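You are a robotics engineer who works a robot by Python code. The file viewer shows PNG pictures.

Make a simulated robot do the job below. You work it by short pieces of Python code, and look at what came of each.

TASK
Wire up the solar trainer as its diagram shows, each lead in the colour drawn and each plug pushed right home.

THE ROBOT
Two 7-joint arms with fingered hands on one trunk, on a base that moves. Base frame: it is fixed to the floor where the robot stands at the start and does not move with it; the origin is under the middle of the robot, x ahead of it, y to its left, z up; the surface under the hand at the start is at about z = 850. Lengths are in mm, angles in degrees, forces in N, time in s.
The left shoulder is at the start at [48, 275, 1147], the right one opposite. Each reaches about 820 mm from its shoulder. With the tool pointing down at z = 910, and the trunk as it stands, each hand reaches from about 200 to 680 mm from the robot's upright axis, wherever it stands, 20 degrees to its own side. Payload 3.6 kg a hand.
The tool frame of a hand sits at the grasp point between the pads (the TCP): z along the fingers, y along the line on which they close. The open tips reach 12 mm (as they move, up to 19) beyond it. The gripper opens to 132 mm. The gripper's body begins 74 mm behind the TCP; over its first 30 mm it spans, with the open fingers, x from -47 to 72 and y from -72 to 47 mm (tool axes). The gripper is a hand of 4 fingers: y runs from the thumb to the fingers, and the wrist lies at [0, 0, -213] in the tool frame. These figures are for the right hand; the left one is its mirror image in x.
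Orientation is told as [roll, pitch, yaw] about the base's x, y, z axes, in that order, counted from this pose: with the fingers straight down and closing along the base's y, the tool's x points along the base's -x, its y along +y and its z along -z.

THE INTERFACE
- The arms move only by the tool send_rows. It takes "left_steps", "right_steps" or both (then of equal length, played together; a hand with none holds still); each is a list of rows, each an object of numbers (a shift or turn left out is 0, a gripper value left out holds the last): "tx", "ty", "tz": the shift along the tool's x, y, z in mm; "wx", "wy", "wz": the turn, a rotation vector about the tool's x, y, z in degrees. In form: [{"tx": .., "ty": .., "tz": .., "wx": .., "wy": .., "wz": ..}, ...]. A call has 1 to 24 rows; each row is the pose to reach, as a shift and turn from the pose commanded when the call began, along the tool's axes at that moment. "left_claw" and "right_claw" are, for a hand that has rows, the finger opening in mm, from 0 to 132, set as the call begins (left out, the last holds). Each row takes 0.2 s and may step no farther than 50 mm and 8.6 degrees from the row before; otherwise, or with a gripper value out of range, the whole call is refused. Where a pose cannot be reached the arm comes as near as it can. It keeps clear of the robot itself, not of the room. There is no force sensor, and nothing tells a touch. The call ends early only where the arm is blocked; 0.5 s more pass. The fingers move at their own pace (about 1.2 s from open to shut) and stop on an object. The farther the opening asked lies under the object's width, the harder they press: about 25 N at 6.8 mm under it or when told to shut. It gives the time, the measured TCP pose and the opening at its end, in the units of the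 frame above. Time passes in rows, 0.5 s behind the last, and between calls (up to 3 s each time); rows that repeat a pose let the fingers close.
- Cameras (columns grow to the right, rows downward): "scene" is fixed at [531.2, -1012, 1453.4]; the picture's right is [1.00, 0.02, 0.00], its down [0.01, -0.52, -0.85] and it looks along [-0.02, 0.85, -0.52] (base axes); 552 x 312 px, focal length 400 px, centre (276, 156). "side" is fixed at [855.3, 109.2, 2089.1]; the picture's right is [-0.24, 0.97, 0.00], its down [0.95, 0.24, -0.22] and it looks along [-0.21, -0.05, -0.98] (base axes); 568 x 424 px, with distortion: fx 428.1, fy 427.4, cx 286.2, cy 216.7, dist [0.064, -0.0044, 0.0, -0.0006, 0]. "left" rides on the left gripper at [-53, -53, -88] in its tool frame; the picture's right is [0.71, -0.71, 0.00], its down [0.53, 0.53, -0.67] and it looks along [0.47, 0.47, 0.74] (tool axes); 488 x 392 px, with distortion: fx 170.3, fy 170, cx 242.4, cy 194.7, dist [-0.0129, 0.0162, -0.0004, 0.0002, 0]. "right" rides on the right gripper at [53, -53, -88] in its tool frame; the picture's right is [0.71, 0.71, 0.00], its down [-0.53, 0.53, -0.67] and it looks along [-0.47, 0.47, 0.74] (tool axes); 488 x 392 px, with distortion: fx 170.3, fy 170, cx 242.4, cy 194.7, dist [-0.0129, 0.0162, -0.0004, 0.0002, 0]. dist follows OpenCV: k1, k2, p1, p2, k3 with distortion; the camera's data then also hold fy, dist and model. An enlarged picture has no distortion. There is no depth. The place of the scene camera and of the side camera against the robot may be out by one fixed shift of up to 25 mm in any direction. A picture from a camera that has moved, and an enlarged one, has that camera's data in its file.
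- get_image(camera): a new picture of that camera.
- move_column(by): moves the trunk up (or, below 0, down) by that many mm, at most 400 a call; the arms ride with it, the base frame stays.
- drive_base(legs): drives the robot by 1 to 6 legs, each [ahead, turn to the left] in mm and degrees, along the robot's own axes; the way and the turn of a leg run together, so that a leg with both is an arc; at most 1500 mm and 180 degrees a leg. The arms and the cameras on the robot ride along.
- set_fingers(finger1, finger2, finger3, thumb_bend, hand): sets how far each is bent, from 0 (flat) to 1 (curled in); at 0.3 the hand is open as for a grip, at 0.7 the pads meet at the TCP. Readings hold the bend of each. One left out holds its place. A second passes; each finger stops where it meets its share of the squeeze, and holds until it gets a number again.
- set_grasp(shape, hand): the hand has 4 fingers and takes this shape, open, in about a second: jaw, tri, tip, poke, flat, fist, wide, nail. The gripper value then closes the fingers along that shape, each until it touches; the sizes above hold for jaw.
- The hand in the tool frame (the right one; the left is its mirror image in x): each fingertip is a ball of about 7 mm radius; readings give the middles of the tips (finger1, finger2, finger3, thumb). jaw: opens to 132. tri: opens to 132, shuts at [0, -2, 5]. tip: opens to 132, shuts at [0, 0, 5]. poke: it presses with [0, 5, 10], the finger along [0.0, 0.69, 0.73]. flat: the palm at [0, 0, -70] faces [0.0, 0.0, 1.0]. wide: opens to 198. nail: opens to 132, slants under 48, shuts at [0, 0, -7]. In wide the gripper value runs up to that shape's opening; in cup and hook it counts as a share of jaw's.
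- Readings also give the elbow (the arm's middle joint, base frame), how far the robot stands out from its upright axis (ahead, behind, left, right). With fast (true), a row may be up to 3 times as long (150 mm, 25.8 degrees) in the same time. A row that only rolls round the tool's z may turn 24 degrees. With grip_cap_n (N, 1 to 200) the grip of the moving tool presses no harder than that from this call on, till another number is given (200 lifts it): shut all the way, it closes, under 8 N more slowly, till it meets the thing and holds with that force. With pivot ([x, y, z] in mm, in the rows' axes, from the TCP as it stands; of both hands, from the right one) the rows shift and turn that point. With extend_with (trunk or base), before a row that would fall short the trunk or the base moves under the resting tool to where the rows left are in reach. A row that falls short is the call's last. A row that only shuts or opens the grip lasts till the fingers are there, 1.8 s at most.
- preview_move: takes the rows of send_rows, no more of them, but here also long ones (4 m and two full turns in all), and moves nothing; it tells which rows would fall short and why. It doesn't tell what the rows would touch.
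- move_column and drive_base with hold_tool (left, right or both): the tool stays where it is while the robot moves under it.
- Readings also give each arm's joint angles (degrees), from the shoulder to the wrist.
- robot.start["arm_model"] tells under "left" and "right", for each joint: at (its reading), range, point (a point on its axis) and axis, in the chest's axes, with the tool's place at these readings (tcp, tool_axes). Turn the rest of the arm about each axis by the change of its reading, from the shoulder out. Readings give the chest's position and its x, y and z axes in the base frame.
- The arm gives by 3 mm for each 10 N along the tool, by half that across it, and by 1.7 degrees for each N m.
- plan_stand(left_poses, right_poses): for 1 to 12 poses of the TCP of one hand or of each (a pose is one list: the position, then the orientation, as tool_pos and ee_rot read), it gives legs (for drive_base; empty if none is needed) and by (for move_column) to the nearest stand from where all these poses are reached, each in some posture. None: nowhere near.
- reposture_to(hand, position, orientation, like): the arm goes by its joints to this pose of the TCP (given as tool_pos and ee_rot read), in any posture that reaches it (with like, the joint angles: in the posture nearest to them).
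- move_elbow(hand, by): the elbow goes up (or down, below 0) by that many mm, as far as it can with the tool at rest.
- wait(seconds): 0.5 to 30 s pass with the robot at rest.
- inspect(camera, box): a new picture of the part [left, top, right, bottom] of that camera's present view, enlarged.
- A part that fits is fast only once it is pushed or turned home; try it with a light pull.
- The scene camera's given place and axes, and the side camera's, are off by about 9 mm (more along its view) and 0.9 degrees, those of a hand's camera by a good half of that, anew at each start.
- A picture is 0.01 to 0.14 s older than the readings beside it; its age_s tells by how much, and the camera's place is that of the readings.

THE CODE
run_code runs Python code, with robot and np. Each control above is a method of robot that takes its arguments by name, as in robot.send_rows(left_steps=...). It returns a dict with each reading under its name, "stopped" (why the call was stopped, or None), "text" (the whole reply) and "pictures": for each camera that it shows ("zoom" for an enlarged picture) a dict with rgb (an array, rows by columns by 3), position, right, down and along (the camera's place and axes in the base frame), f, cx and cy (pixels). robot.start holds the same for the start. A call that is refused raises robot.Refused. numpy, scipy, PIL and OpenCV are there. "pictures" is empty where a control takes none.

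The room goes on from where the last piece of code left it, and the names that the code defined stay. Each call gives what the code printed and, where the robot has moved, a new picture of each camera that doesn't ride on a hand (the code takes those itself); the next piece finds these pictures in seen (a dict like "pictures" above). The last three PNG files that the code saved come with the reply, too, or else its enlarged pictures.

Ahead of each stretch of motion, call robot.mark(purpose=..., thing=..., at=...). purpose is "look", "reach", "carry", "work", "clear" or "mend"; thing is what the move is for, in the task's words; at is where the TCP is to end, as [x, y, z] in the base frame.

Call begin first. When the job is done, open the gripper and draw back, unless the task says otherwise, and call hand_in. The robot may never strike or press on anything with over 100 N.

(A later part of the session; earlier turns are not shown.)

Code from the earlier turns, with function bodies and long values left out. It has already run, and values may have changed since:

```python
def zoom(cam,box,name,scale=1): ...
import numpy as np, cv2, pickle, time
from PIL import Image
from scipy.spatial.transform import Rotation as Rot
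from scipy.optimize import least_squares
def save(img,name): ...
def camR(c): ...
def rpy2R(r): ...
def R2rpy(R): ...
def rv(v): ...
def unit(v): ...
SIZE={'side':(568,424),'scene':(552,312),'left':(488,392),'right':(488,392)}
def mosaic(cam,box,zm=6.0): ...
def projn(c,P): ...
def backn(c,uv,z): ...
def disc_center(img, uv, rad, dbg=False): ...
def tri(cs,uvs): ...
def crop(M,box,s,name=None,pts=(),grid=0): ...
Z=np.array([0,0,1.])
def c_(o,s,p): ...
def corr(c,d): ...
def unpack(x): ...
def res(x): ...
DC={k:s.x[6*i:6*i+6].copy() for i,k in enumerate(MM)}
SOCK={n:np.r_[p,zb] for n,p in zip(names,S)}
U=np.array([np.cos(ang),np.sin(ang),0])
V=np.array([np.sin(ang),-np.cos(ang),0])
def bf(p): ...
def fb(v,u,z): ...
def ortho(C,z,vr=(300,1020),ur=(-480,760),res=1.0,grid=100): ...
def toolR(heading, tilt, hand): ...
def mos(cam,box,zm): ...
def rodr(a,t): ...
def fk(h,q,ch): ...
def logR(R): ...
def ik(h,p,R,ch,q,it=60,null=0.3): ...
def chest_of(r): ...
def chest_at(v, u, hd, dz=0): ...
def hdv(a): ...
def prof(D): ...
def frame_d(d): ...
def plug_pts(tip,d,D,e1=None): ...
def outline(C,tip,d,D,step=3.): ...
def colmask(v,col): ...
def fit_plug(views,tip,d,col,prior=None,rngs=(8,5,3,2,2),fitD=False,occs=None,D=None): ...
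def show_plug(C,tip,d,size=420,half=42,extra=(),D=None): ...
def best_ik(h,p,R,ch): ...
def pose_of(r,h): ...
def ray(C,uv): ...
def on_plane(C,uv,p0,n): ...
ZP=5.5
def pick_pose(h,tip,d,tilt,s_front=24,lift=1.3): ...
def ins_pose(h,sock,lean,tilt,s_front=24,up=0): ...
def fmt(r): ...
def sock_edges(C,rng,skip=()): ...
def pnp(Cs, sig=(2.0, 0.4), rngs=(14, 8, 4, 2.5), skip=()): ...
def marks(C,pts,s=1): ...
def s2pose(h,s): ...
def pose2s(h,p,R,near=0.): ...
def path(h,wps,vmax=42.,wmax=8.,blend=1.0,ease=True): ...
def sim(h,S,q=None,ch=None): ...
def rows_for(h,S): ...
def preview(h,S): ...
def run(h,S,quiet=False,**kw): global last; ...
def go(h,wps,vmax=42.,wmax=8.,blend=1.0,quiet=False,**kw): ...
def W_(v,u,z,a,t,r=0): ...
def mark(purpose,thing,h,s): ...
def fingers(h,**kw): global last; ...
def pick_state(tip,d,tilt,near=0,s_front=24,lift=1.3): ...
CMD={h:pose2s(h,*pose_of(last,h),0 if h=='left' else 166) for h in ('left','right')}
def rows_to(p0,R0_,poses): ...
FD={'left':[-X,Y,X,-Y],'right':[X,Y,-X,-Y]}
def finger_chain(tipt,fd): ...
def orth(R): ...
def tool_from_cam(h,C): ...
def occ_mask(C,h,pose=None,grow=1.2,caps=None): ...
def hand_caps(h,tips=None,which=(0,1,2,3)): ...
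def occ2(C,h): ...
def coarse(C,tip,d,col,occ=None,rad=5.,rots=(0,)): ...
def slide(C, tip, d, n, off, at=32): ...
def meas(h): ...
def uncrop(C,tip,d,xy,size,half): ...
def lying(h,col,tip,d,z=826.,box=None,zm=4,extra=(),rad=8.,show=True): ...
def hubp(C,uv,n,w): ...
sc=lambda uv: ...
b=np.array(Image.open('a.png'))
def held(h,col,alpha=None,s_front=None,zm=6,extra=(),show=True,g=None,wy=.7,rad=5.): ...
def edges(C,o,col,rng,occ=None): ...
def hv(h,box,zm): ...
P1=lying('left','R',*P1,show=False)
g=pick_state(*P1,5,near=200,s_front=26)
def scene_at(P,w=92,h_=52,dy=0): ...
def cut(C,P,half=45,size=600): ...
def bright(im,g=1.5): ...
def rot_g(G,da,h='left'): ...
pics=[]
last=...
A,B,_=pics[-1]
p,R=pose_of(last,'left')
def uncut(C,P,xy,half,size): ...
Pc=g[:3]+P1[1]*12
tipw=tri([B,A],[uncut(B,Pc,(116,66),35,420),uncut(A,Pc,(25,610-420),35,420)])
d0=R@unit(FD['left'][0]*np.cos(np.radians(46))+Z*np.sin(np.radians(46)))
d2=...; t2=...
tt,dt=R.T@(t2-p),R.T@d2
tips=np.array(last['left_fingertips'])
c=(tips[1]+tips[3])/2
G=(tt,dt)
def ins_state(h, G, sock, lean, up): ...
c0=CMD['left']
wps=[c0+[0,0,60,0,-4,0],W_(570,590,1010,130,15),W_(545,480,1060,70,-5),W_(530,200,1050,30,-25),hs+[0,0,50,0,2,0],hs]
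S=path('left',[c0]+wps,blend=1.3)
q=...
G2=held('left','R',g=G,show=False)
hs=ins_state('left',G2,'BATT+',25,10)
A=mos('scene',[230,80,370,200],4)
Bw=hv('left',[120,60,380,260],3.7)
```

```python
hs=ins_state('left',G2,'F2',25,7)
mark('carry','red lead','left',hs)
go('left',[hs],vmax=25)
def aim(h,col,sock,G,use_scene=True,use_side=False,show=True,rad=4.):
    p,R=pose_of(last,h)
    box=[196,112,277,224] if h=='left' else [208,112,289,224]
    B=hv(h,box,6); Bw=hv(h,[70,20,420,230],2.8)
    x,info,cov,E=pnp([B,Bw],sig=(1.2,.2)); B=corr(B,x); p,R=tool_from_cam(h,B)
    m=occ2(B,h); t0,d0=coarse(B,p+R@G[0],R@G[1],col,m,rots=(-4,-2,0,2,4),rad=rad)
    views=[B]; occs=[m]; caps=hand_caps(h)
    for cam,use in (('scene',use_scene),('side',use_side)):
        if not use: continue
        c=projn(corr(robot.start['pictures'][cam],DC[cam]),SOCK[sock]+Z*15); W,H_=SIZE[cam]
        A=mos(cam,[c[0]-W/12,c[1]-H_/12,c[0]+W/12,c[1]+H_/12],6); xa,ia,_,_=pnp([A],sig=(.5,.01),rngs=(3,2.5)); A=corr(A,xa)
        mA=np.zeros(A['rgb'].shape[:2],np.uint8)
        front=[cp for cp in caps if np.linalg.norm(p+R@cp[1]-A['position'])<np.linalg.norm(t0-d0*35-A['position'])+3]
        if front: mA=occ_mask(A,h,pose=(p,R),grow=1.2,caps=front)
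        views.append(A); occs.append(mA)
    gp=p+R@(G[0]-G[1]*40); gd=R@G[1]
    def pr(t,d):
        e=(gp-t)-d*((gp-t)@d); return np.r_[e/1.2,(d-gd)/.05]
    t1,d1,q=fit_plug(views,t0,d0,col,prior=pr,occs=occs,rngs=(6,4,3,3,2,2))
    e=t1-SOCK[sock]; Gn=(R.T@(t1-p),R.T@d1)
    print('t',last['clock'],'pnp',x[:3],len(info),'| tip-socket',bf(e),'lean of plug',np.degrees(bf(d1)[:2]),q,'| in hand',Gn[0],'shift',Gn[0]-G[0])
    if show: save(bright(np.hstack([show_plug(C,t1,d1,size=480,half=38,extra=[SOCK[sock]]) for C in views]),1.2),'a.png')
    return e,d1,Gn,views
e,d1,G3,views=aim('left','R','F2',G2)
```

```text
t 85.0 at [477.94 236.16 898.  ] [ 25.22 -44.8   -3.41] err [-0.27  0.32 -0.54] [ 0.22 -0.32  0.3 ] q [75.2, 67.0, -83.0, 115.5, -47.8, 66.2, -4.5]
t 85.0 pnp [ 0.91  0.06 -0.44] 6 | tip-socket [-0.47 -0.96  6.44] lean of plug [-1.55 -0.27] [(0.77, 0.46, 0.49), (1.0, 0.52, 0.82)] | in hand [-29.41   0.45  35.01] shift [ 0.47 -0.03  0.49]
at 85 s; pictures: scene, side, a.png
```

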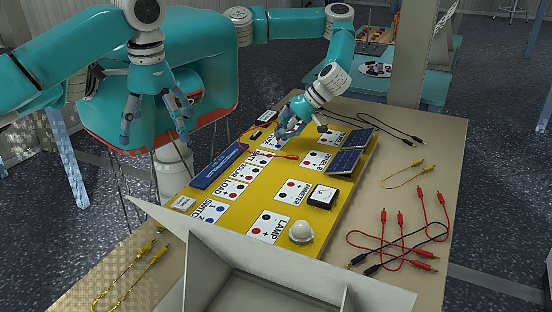

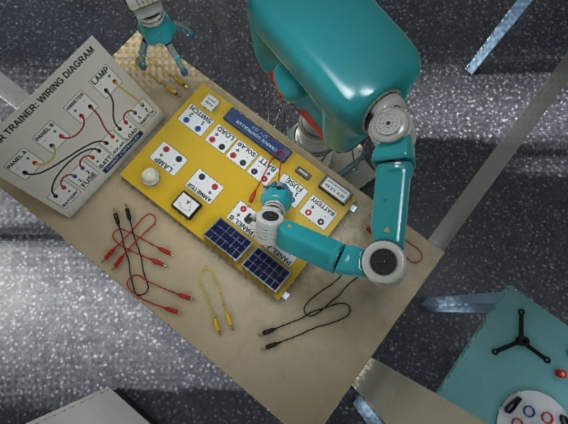

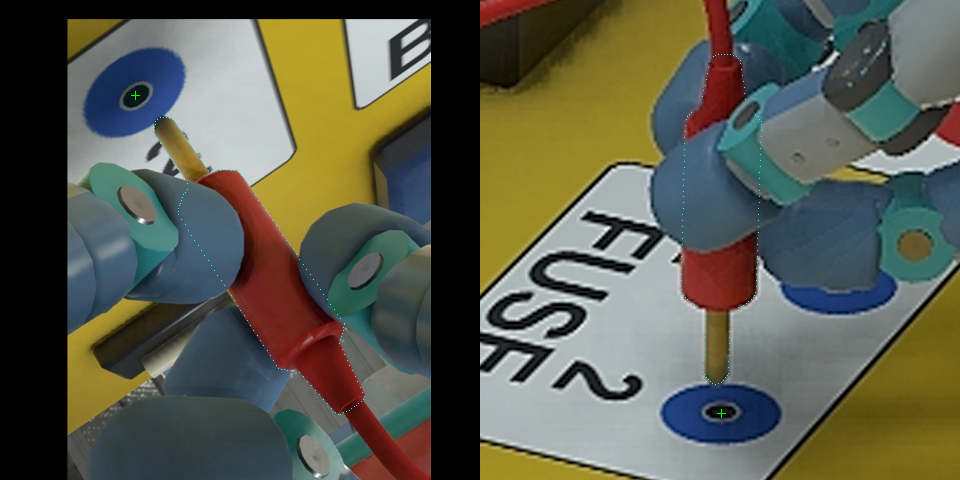

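```python
def servo(h,e,d1,G,up,k=1.0):
    p,R=s2pose(h,CMD[h]); tipc=p+R@G[0]; ax=np.cross(d1,-Z); Rc=Rot.from_rotvec(ax*k).as_matrix()
    R2=Rc@R; p2=tipc-e+Z*up-R2@G[0]; return pose2s(h,p2,R2,CMD[h][3])
s1=servo('left',e,d1,G3,1.5)
mark('work','red plug','left',s1-[0,0,17.5,0,0,0])
run('left',[s1])
e,d1,G3,views=aim('left','R','F2',G3)
```

```text
t 85.4 at [476.98 236.36 892.81] [ 25.07 -43.32  -3.86] err [-0.58 -0.25 -0.77] [ 0.17 -0.36  0.25] q [75.3, 67.2, -83.4, 116.4, -49.7, 65.1, -3.9]
t 85.4 pnp [ 0.79  0.51 -0.82] 5 | tip-socket [-0.32 -0.42  1.68] lean of plug [-0.29 -0.19] [(0.47, 0.44, 0.5), (0.95, 0.5, 0.76)] | in hand [-29.23   0.5   35.23] shift [0.18 0.05 0.21]
at 85 s; pictures: scene, side, a.png
```

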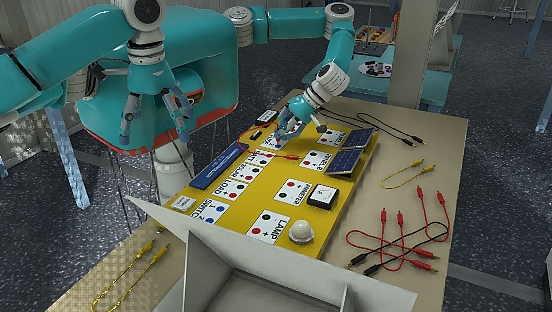

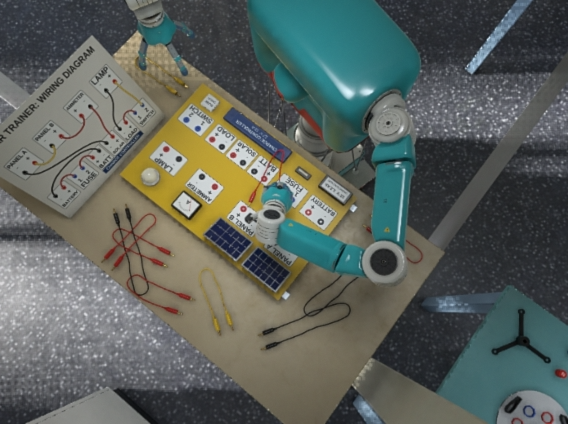

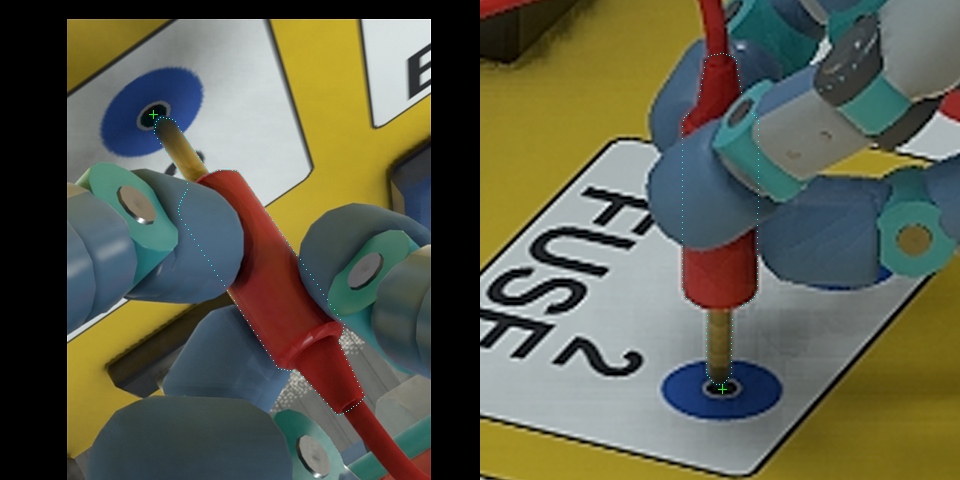

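```python
s1=servo('left',e,d1,G3,1.2); 
run('left',[s1-[0,0,z,0,0,0] for z in (0,2.5,5.5,8.2)]); print(last['left_fingertips'])
e,d1,G4,views=aim('left','R','F2',G3)
```

```text
t 86.6 at [478.19 235.93 884.58] [ 24.97 -42.92  -3.81] err [ 0.52 -0.97 -0.3 ] [ 0.1  -0.29  0.25] q [74.7, 66.7, -83.9, 116.2, -50.8, 64.4, -4.0]
[[-19.0, -0.4, 5.0], [0.3, 7.2, 6.1], [-17.1, 1.0, -38.4], [0.0, -13.7, 8.7]]
t 86.6 pnp [ 0.49  1.22 -0.33] 5 | tip-socket [-0.1   0.05 -5.27] lean of plug [-0.84  0.7 ] [(0.08, 0.53, 0.45), (0.63, 0.48, 0.75)] | in hand [-28.38   1.    34.87] shift [ 0.86  0.49 -0.36]
at 87 s; pictures: scene, side, a.png
```

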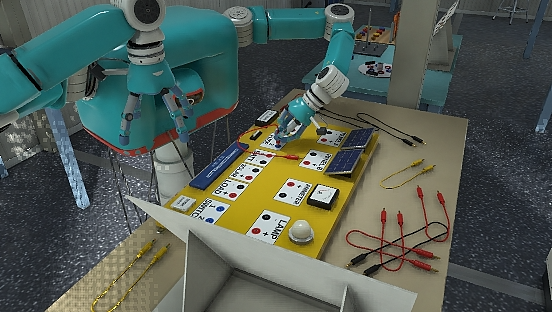

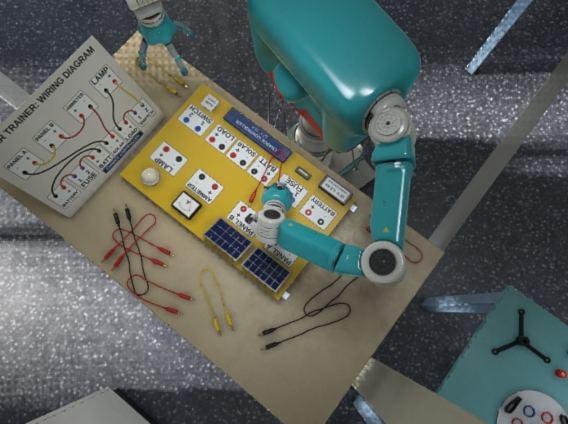

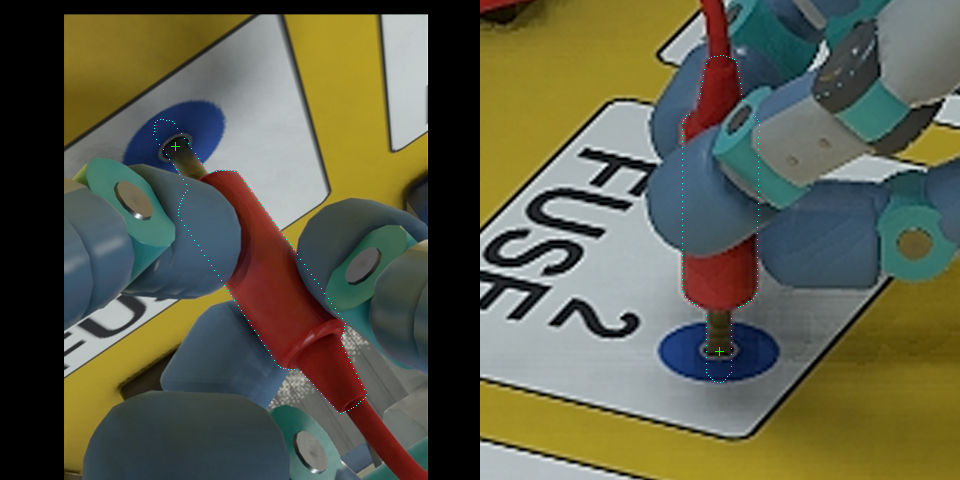

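```python
s1=CMD['left'].copy()
run('left',[s1-[0,0,z,0,0,0] for z in (3.5,7,10.5,13)]); print(last['left_fingertips'])
e,d1,G5,views=aim('left','R','F2',G4)
```

```text
t 87.9 at [477.12 235.88 873.78] [ 24.97 -42.92  -3.81] err [-0.55 -1.01  1.9 ] [ 0.1  -0.29  0.25] q [74.0, 65.7, -85.6, 115.2, -51.7, 63.1, -5.3]
[[-18.6, 0.1, 6.2], [-0.4, 7.8, 6.1], [-17.1, 1.0, -38.4], [-0.2, -9.3, 4.4]]
t 87.9 pnp [ 0.43 -0.79 -0.4 ] 3 | tip-socket [ 3.13 -0.27 -9.01] lean of plug [ 1.56 -3.31] [(0.0, 0.4, 0.3), (0.0, 0.09, 0.82)] | in hand [-25.54  -0.67  26.04] shift [ 2.83 -1.66 -8.83]
at 88 s; pictures: scene, side, a.png
```

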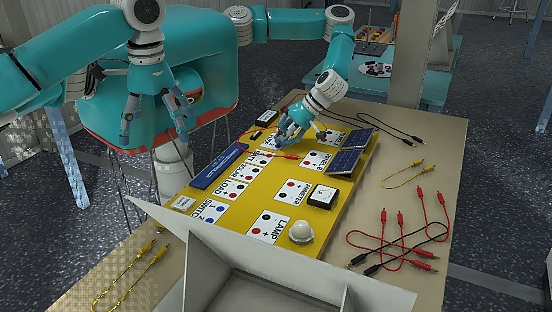

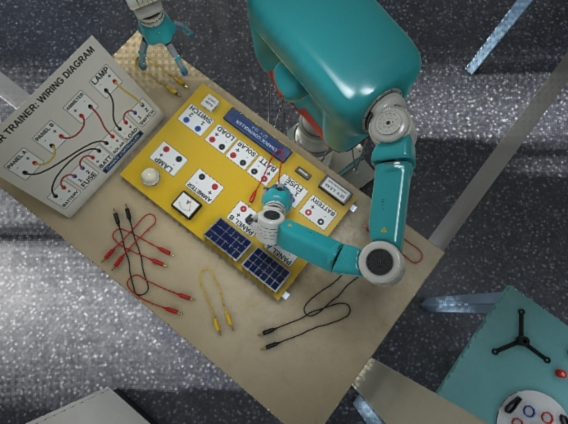

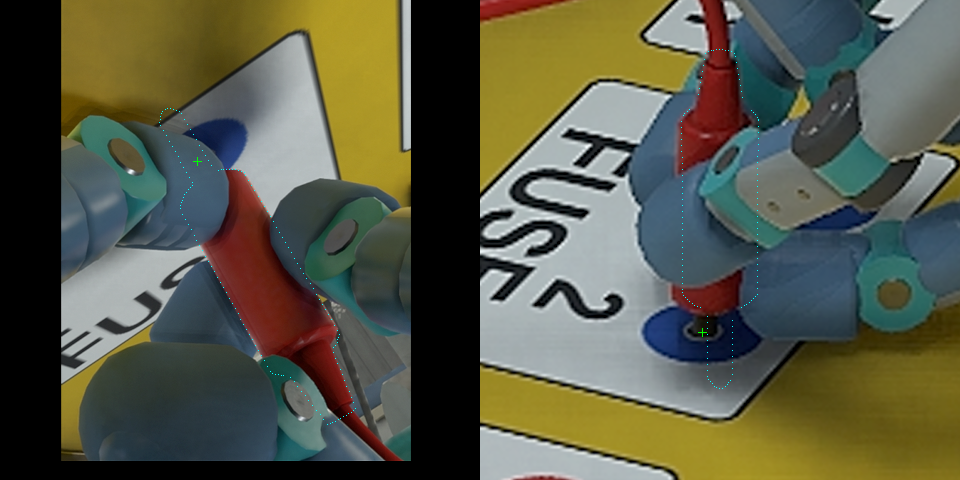

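```python
fingers('left',finger1=.55,finger2=.645,thumb_bend=.645)
def standing(h,col,sock,gap0,use_hand=True,cams_=('scene',),show=True,d0=None):
    views=[];occs=[]; p,R=pose_of(last,h); caps=hand_caps(h); t0=SOCK[sock]+Z*(gap0-16); d0=-Z if d0 is None else d0
    if use_hand:
        C0=dict(robot.get_image(camera=h)['pictures'][h]); c=projn(C0,t0+Z*34)
        B=hv(h,[c[0]-40,c[1]-52,c[0]+40,c[1]+52],6); Bw=hv(h,[70,20,420,230],2.8)
        x,info,cov,E=pnp([B,Bw],sig=(1.2,.2)); B=corr(B,x); p,R=tool_from_cam(h,B); views.append(B); occs.append(occ2(B,h))
    for cam in cams_:
        c=projn(corr(robot.start['pictures'][cam],DC[cam]),SOCK[sock]+Z*20); W,H_=SIZE[cam]
        A=mos(cam,[c[0]-W/12,c[1]-H_/12,c[0]+W/12,c[1]+H_/12],6); mA=np.zeros(A['rgb'].shape[:2],np.uint8)
        front=[cp for cp in caps if np.linalg.norm(p+R@cp[1]-A['position'])<np.linalg.norm(t0+Z*35-A['position'])+3]
        if front: mA=occ_mask(A,h,pose=(p,R),grow=1.2,caps=front)
        views.append(A); occs.append(mA)
    def pr(t,d):
        x=t+d*(SOCK[sock][2]-t[2])/d[2]; return np.r_[(x-SOCK[sock])[:2]/.3,d[:2]/.08]
    best=None
    for dg in (0,-2.5,2.5):
        t1,d1,q=fit_plug(views,t0+Z*dg,d0,col,prior=pr,occs=occs,rngs=(6,4,3,2,2)); sc=sum(a[1]*2+max(a[2],0) for a in q)
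        if best is None or sc>best[0]+.03: best=(sc,t1,d1,q)
    sc,t1,d1,q=best; gap=(t1-d1*16)[2]-SOCK[sock][2]
    print('t',last['clock'],sock,'gap %.2f'%gap,'lean',np.degrees(bf(-d1)[:2]),q,'pinch rel. socket',bf(p+R[:,2]*ZP-SOCK[sock]))
    if show: save(bright(np.hstack([show_plug(C,t1,d1,size=480,half=38,extra=[SOCK[sock]]) for C in views]),1.2),'a.png')
    return t1,d1,gap,(p,R)
t1,d1,gap,(p,R)=standing('left','R','F2',5)
```

```text
t 89.3 bend [0.58, 0.64, 1.0, 0.64] tips [[-26.6, -0.3, 4.8], [0.1, 13.4, 7.3], [-17.1, 1.0, -38.4], [-0.4, -16.1, 5.3]] open 16.5
t 89.3 F2 gap 6.13 lean [0.75 0.97] [(0.01, 0.54, 0.67), (0.15, 0.48, 0.88)] pinch rel. socket [-2.91  1.22 24.55]
at 89 s; pictures: scene, side, a.png
```

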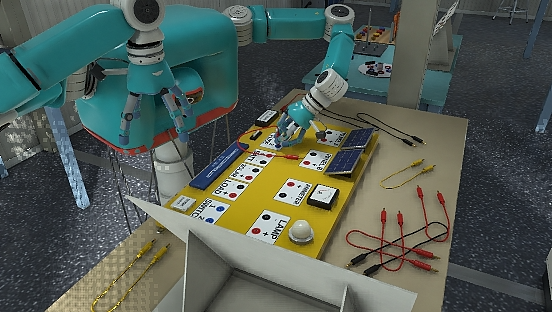

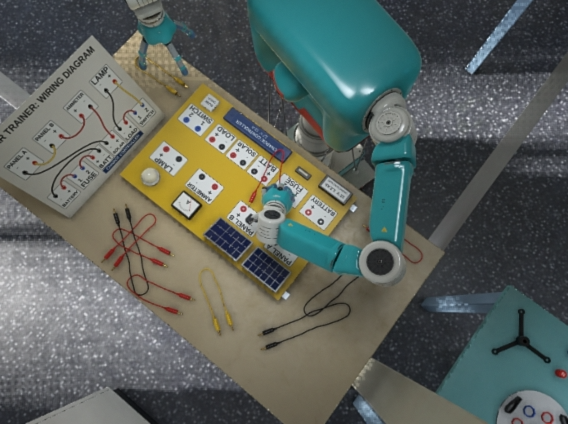

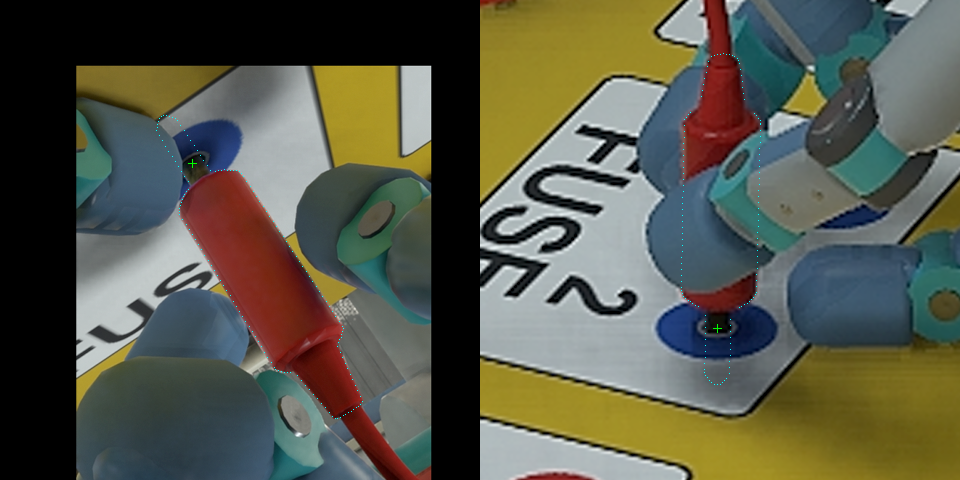

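```python
pc=p+R[:,2]*ZP; top=t1-d1*(48+6.0)
s1=CMD['left'].copy(); s1[:3]+=top-pc
run('left',[CMD['left']*.5+s1*.5,s1])
fingers('left',finger2=.70,thumb_bend=.70)
t1,d1,gap,(p,R)=standing('left','R','F2',6); a=np.array(Image.open('a.png'))
run('left',[s1-[0,0,z,0,0,0] for z in (3.5,7,10,12)]); print(last['left_fingertips'])
t1,d1,gap,(p,R)=standing('left','R','F2',1.5); b=np.array(Image.open('a.png'))
save(np.vstack([a,b]),'a.png')
```

```text
t 90.2 at [480.72 237.4  890.97] [ 24.9  -42.81  -3.75] err [-0.54  0.77 -0.48] [ 0.03 -0.19  0.32] q [75.4, 66.9, -84.3, 115.7, -50.1, 64.8, -4.5]
t 91.4 bend [0.55, 0.71, 1.0, 0.68] tips [[-32.5, -0.3, 6.3], [0.3, 4.4, 4.2], [-17.1, 1.0, -38.4], [0.4, -7.8, 4.1]] open 17.9
t 91.4 F2 gap 5.52 lean [ 2.12 -0.16] [(0.0, 0.51, 0.03), (0.05, 0.81, 0.0)] pinch rel. socket [ 1.13  2.25 42.15]
t 92.6 at [483.2  235.73 888.1 ] [ 25.03 -43.14  -4.17] err [ 1.94 -0.9   8.65] [ 0.16 -0.52 -0.1 ] q [74.8, 66.3, -84.2, 114.8, -50.1, 64.8, -5.3]
STOP None clock: 92.6
left_tool_pos: [541.1, 17.9, 892.1]
left_ee_rot: [-5.7, 43.0, -3.0]
left_opening: 17.2
left_shape: fingers
left_bend: [0.55, 0.69, 1.0, 0.7]
left_fingertips: [[-32.5, -0.3, 6.3], [0.4, 8.2, 6.1], [-17.1, 1.0, -38.4], [-0.4, -3.6, 6.9]]
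left_joint angles: [74.8, 66.3, -84.2, 114.8, -50.1, 64.8, -5.3]
left_elbow: [718.4, 301.9, 1140.4]
right_tool_pos: [313.2, -326.6, 1098.3]
right_ee_rot: [0.0, 0.2, -38.4]
right_opening: 131.9
right_shape: jaw
right_bend: [0.3, 0.3, 0.3, 0.3]
right_fin
Traceback (most recent call last):
  File "code66", line 7, in <module>
    run('left',[s1-[0,0,z,0,0,0] for z in (3.5,7,10,12)]); print(last['left_fingertips'])
    ~~~^^^^^^^^^^^^^^^^^^^^^^^^^^^^^^^^^^^^^^^^^^^^^^^^^^
RuntimeError: move fell short
at 93 s; pictures: scene, side, a.png
```

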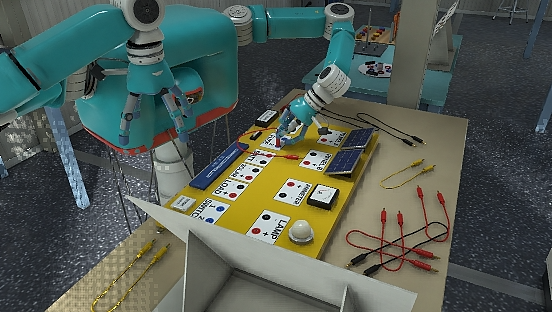

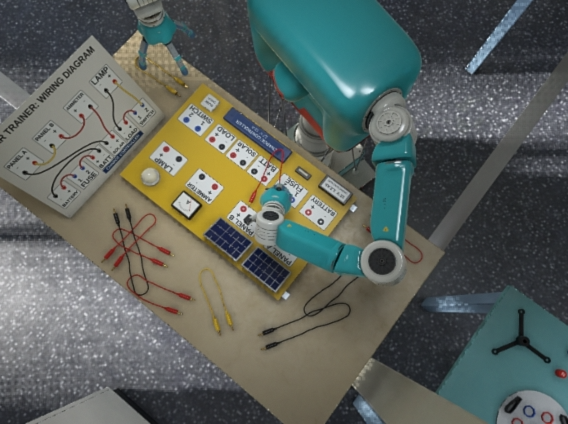

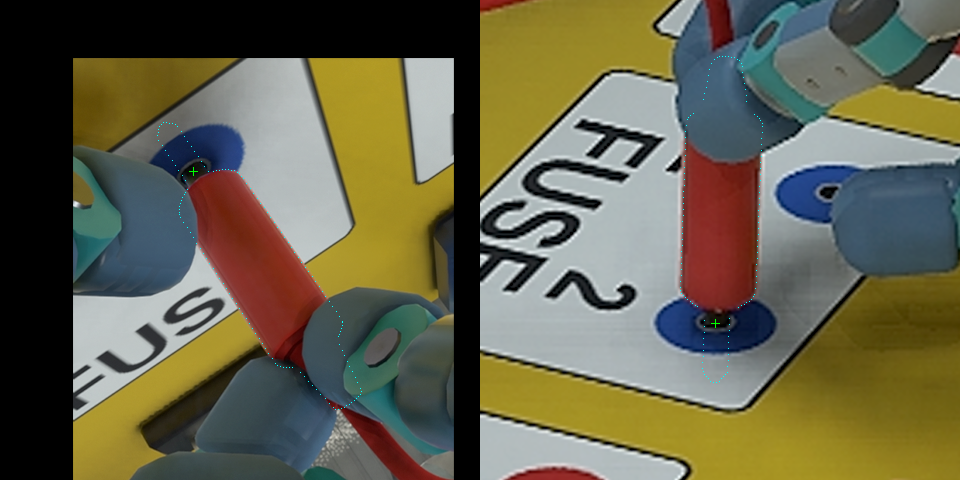

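```python
t1,d1,gap,(p,R)=standing('left','R','F2',2.5)
A=scene_at(SOCK['F2']+Z*30); save(bright(cut(A,SOCK['F2']+Z*35+V*25,70,900),1.2),'b.png')
```

```text
t 92.6 F2 gap -0.09 lean [0.21 0.64] [(0.0, 0.6, 0.0), (0.16, 0.78, 0.0)] pinch rel. socket [ 2.53  0.68 37.56]
at 93 s; pictures: a.png, b.png
```

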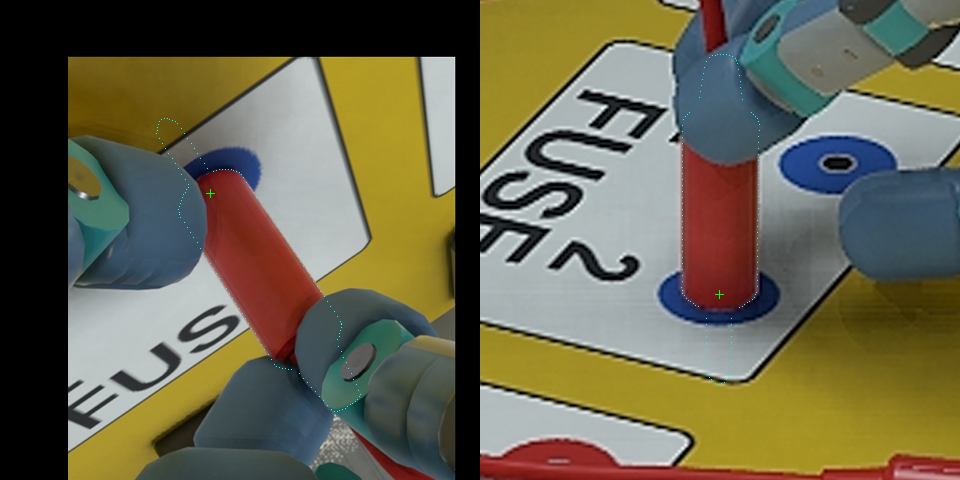

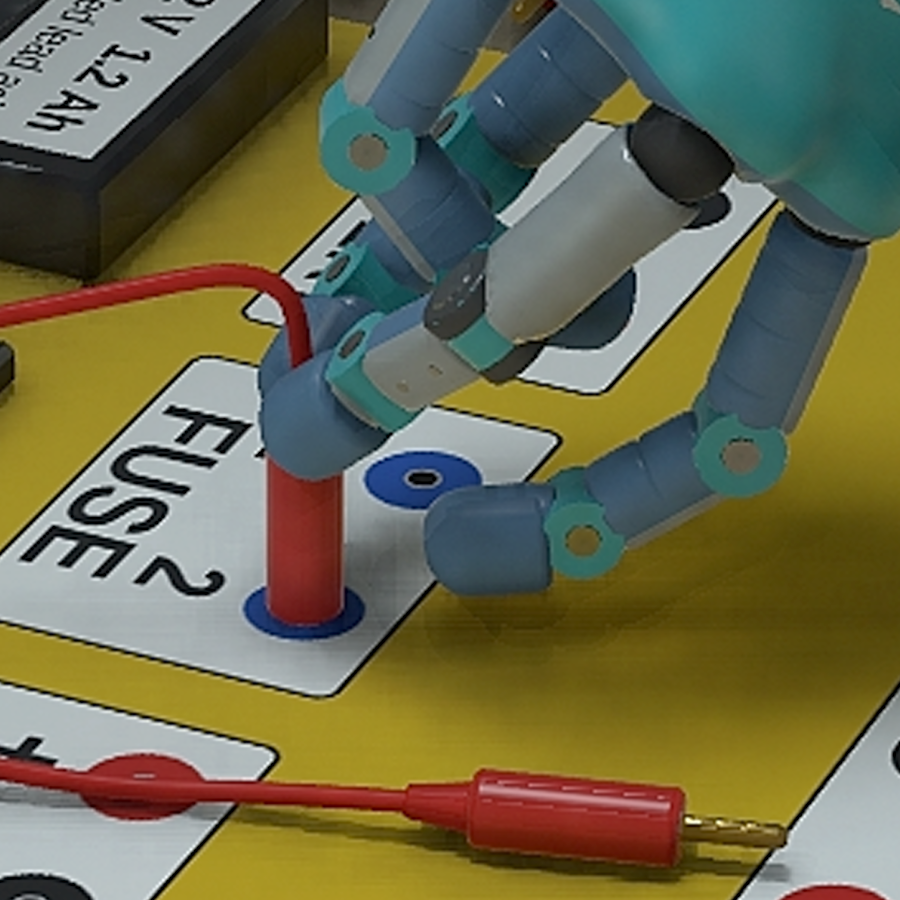

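```python
def run(h,S,quiet=False,tol=8,**kw):
    global last
    n=int(np.ceil(len(S)/24)); k=int(np.ceil(len(S)/n))
    for i in range(0,len(S),k):
        part=S[i:i+k]; r=robot.send_rows(**{h+'_steps':rows_for(h,part)},**kw); last=r
        CMD[h]=np.array(part[-1],float); m=pose2s(h,*pose_of(r,h),CMD[h][3]); e=m-CMD[h]
        bad=r['stopped'] or np.linalg.norm(e[:3])>tol or 'short' in r['text']
        if bad or not quiet: print('t',r['clock'],'at',bf(m[:3]).round(1),m[3:].round(1),'err',bf(e[:3]).round(1),'q',np.round(r[h+'_joint angles']).astype(int))
        if bad: print('STOP',r['stopped'],[l for l in r['text'].split('\n') if 'short' in l or 'block' in l]); raise RuntimeError('move fell short')
    return r
def fingers(h,**kw):
    global last
    last=robot.set_fingers(hand=h,**kw); t=np.array(last[h+'_fingertips']); print('t',last['clock'],'f1 r %.1f z %.1f | f2 %.1f z %.1f | th %.1f z %.1f'%(abs(t[0,0]),t[0,2],t[1,1],t[1,2],t[3,1],t[3,2]),last[h+'_bend']); return last
mark('clear','red plug','left',CMD['left']+[0,0,60,0,0,0])
run('left',[CMD['left']+[0,0,z,0,0,0] for z in (5,10)])
fingers('left',finger1=.512,finger2=.645,thumb_bend=.645)
def fixed(cam,P,zm=6):
    c=projn(corr(robot.start['pictures'][cam],DC[cam]),P); W,H_=SIZE[cam]
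    return mos(cam,[c[0]-W/zm/2,c[1]-H_/zm/2,c[0]+W/zm/2,c[1]+H_/zm/2],zm)
A=fixed('scene',fb(510,180,856)); A2=fixed('side',fb(510,180,856))
o1=ortho(A,856,(420,600),(90,270),.4,50); o2=ortho(A2,856,(420,600),(90,270),.4,50); save(np.hstack([o1,o2]),'a.png')
```

```text
t 93.5 at [480.7 235.8 888.3] [ 25.  -42.7  -3.8] err [-0.6 -0.8 -1.2] q [ 75  67 -84 116 -50  65  -4]
t 94.4 f1 r 37.9 z 6.2 | f2 15.6 z 4.9 | th -17.0 z 4.6 [0.51, 0.64, 1.0, 0.64]
at 94 s; pictures: scene, side, a.png
```

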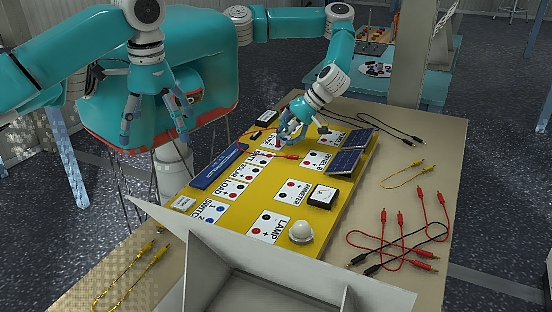

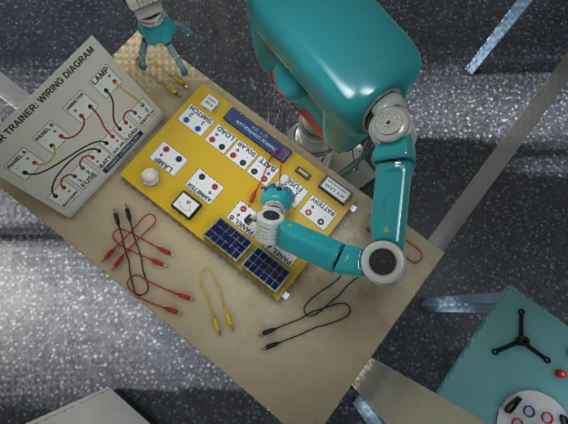

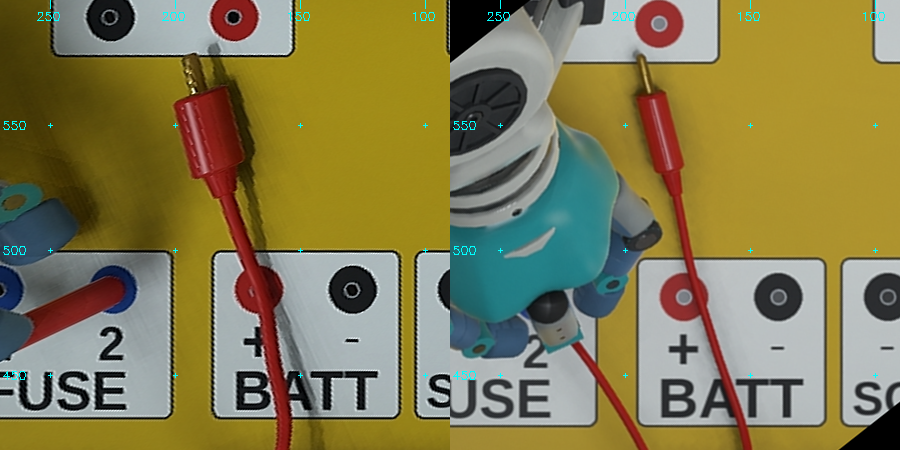

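```python
def find(col,v,u,hd,zs,cams_=('scene','side'),show=True,rad=8):
    z=zs+6; tip=fb(v,u,z); d=hdv(hd); views=[fixed(c,tip-d*26) for c in cams_]
    t0,d0=coarse(views[-1],tip,d,col,None,rad=rad,rots=(-12,-8,-4,0,4,8,12)); d0=unit([d0[0],d0[1],0]); t0=slide(views[-1],t0,d0,Z,z)
    t1,d1,q=fit_plug(views,t0,d0,col,prior=lambda t,d_:[(t[2]-d_[2]*32-z)/1.5,d_[2]/.08],rngs=(6,4,3,2,2))
    print('found tip',bf(t1),'heading %.1f pitch %.1f mid z %.1f'%(np.degrees(np.arctan2(d1@U,d1@V)),np.degrees(np.arcsin(d1[2])),(t1-d1*32)[2]),q)
    if show: save(bright(np.hstack([show_plug(C,t1,d1,size=360,half=48) for C in views]),1.2),'b.png')
    return t1,d1
def press_state(P,zs,near,s_front=26):
    s=pick_state(P[0],unit([P[1][0],P[1][1],0]),5,near=near,s_front=s_front); s[2]=zs+8.7; return s
P2=find('R',578,194,12,850)
g=press_state(P2,850,20); hov=g+[0,0,24,0,0,0]
mark('reach','red lead, second plug','left',g)
c0=CMD['left']; a=c0.copy(); a[:3]+=hdv(c0[3])*28+Z*14; a[4]+=4
go('left',[a,np.r_[hov[:2],905,hov[3],-10,0],hov],blend=.8)
P2=lying('left','R',*P2,z=856.,rad=5); print(last['left_fingertips'])
pit=g.copy(); pit[4]=45; print(preview('left',path('left',[CMD['left'],g,pit])))
```

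```text
found tip [578.46 194.35 856.09] heading 14.6 pitch 0.0 mid z 856.1 [(0.85, 0.98, 0.9), (0.54, 0.93, 0.89)]
t 96.3 at [537.4 183.3 882.1] [14.6  4.8  0. ] err [-0.4 -0.5 -0.6] q [ 99  46 -96 122 -92  70  33]
lying: moved [-0.38  0.7   0.14] heading 14.3 (was 14.6) [(0.82, 0.9, 0.4)]
[[-37.9, -1.6, 6.2], [0.6, 15.6, 4.9], [-17.1, 1.0, -38.4], [0.0, -17.0, 4.6]]
every row is in reach
at 96 s; pictures: scene, side, b.png, a.png
```

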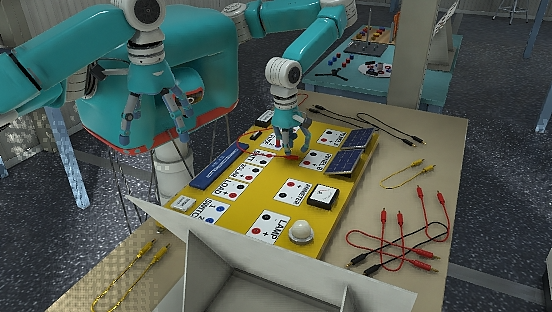

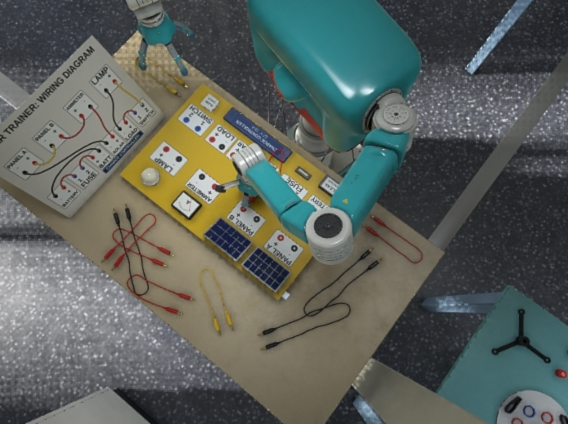

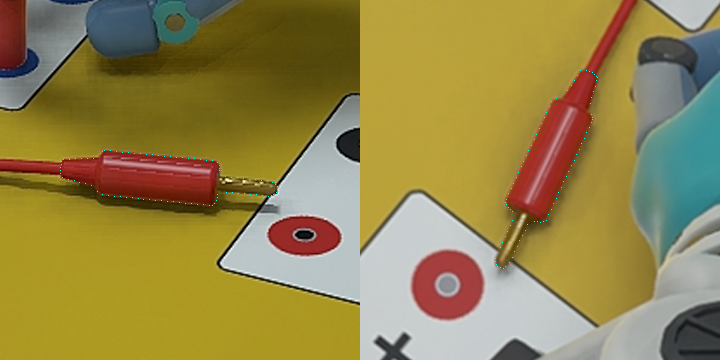

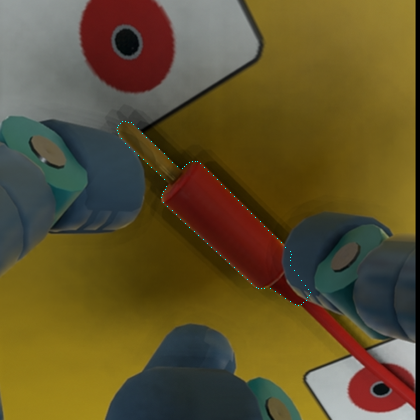

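```python
def snap(h,name='a.png',cam='scene'):
    p,R=pose_of(last,h); c=p+R[:,2]*ZP; box=[190,108,283,226] if h=='left' else [202,108,295,226]
    B=hv(h,box,4); im=[cut(B,c+R@(FD[h][0]*10+Z*5),36,400)]
    if cam: im.append(cut(fixed(cam,c),c+R@(FD[h][0]*4),55,400))
    im=bright(np.hstack(im),1.3)
    if name: save(im,name)
    return im
def press(h,col,P,zs,check=True):
    tgt=press_state(P,zs,CMD[h][3]); tgt[:2]+=(CMD[h]-meas(h))[:2]
    a=tgt.copy(); a[2]+=7.2
    run(h,[CMD[h]*.5+a*.5,a,a*.5+tgt*.5,tgt])
    return held(h,col,17,26,wy=5,show=False,rad=7)
G=press('left','R',P2,850); i1=snap('left',None)
fingers('left',finger2=.677,thumb_bend=.677); i2=snap('left',None)
save(np.vstack([i1,i2]),'a.png')
```

```text
t 97.7 at [538.4 186.2 858.9] [14.2  4.8  0.2] err [0.6 1.  0.2] q [ 96  45 -98 121 -95  69  34]
t 97.7 held: tip [-41.87  -0.61  15.12] alpha 20.5 side 2.5 s_front 27.1 off [-1.85 -1.79 -4.72] [(0.24, 0.78, 0.63)] z of axis 862.8 [ 0.6 15.6  4.9] [  0.  -17.    4.6]
t 99.0 f1 r 37.3 z 3.6 | f2 12.1 z 5.1 | th -12.2 z 5.2 [0.52, 0.67, 1.0, 0.67]
at 99 s; pictures: scene, side, a.png
```

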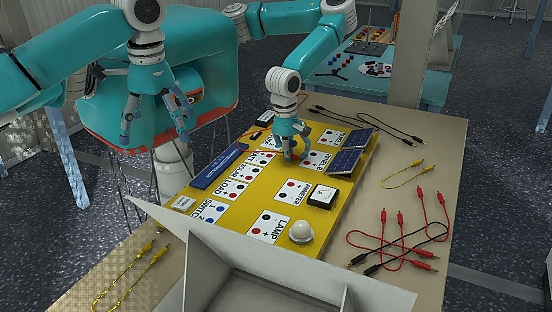

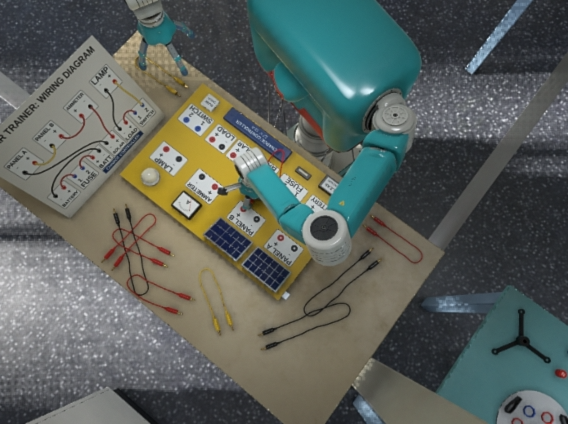

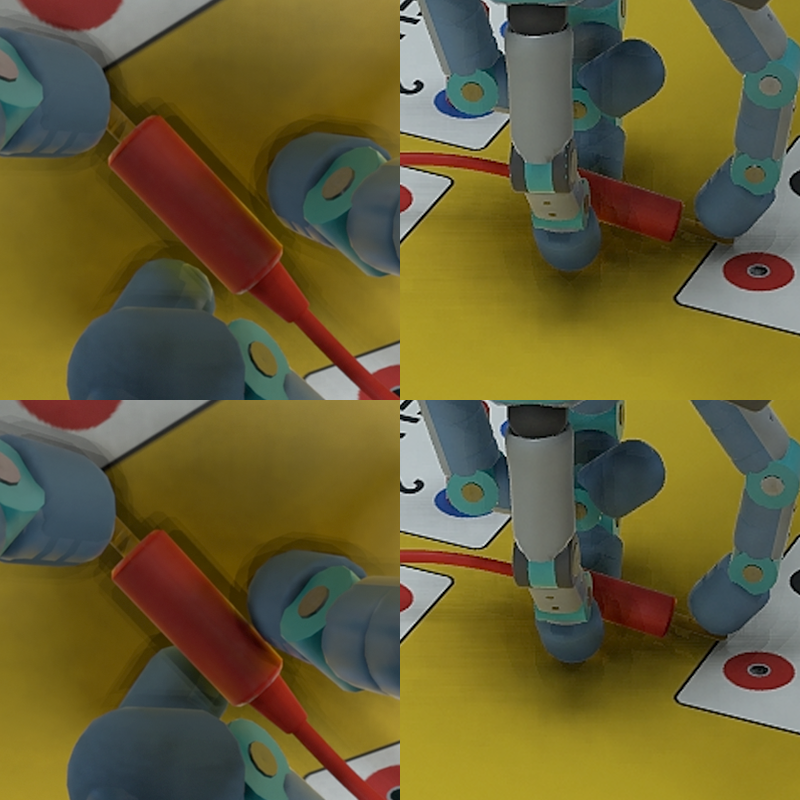

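```python
def pitch(h,t=45,dz=.8):
    tgt=CMD[h].copy(); tgt[4]=t; tgt[2]+=dz; go(h,[tgt])
pitch('left'); print(last['left_fingertips'])
G=held('left','R',45,25,wy=3,show=False,rad=8); snap('left')
```

```text
t 101.1 at [538.  185.6 859.5] [14.3 45.1 -0.2] err [0.2 0.5 0. ] q [ 103   21 -110  128 -120   97   73]
[[-38.4, 0.3, 5.3], [0.4, 12.1, 5.1], [-17.1, 1.0, -38.4], [0.2, -12.2, 5.2]]
t 101.1 held: tip [-32.77   1.81  29.16] alpha 40.1 side 1.6 s_front 24.8 off [-1.86  0.72 -2.24] [(0.75, 0.65, 0.46)] z of axis 862.8 [ 0.4 12.1  5.1] [  0.2 -12.2   5.2]
at 101 s; pictures: scene, side, a.png
```

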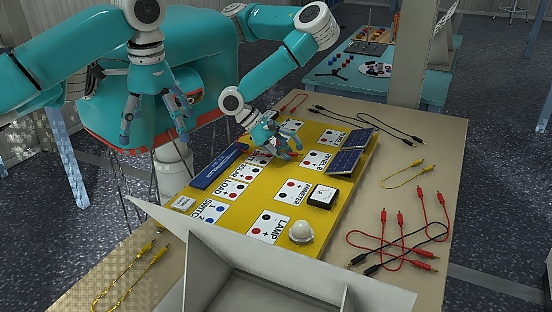

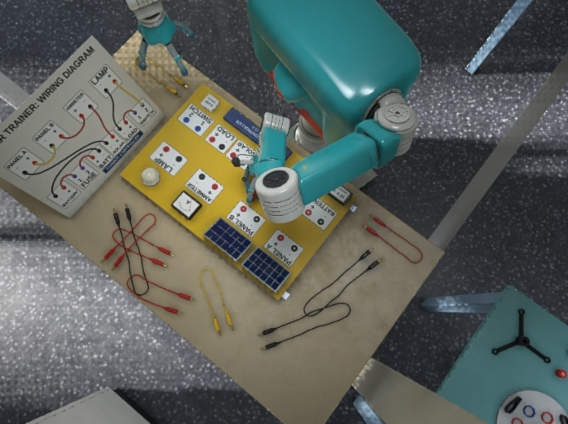

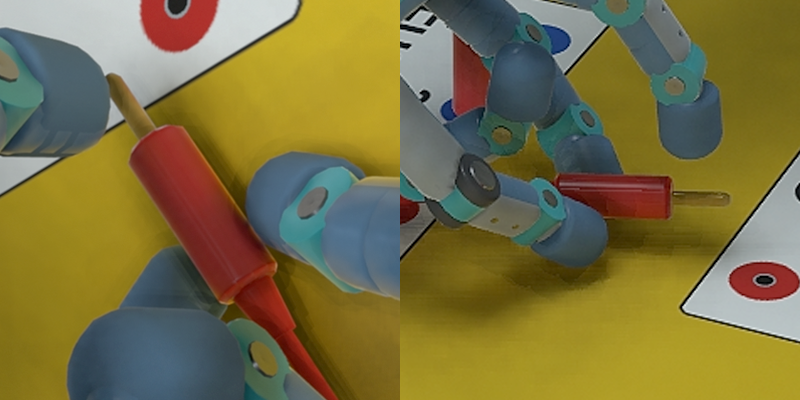

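```python
def held2(h,col,g,cams_=('scene',),show=True):
    box=[196,112,277,224] if h=='left' else [208,112,289,224]
    B=hv(h,box,6); p,R=pose_of(last,h); tips=np.array(last[h+'_fingertips']); c=(tips[1]+tips[3])/2; m=occ2(B,h)
    t0,d0=coarse(B,p+R@g[0],R@g[1],col,m,rots=(-8,-4,0,4,8),rad=6); cw=p+R@c; caps=hand_caps(h)
    def pr(t,d):
        e=(cw-t)-d*((cw-t)@d); return np.r_[(R[:,1]@e)/.4,e/3.,(d@R[:,1])/.06]
    t1,d1,q=fit_plug([B],t0,d0,col,prior=pr,occs=[m],rngs=(6,4,3,2,2)); views=[B]; occs=[m]
    if cams_:
        for cam in cams_:
            A=fixed(cam,t1-d1*26); front=[cp for cp in caps if np.linalg.norm(p+R@cp[1]-A['position'])<np.linalg.norm(t1-d1*35-A['position'])+3]
            views.append(A); occs.append(occ_mask(A,h,pose=(p,R),grow=1.2,caps=front) if front else None)
        t1,d1,q=fit_plug(views,t1,d1,col,prior=pr,occs=occs,rngs=(6,4,3,2,2))
    tt,dt=R.T@(t1-p),R.T@d1; e=(tt-c)-dt*((tt-c)@dt); dn=unit(np.cross(np.cross(FD[h][0],Z),dt))
    print('t',last['clock'],'held: tip',tt.round(1),'alpha %.1f side %.1f s_front %.1f delta %.1f y %.1f'%(np.degrees(np.arctan2(dt[2],dt@FD[h][0])),np.degrees(np.arcsin(dt[1])),(tt-c)@dt-16,e@dn,e[1]),q)
    if show: save(bright(np.hstack([show_plug(C,t1,d1,size=400,half=36) for C in views]),1.3),'a.png')
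    return tt,dt
fingers('left',finger1=.617)
fingers('left',finger2=.69,thumb_bend=.69)
G=held2('left','R',G)
```

```text
t 101.9 f1 r 22.9 z 6.2 | f2 12.1 z 5.1 | th -12.2 z 5.2 [0.6, 0.67, 1.0, 0.67]
t 103.7 f1 r 21.6 z 6.4 | f2 10.6 z 6.8 | th -8.3 z 3.8 [0.6, 0.67, 1.0, 0.68]
t 103.7 held: tip [-29.5  -4.1  31.9] alpha 49.3 side -7.0 s_front 23.9 delta -5.2 y -0.3 [(0.74, 0.45, 0.39), (0.04, 0.07, 0.0)]
at 104 s; pictures: scene, side, a.png
```

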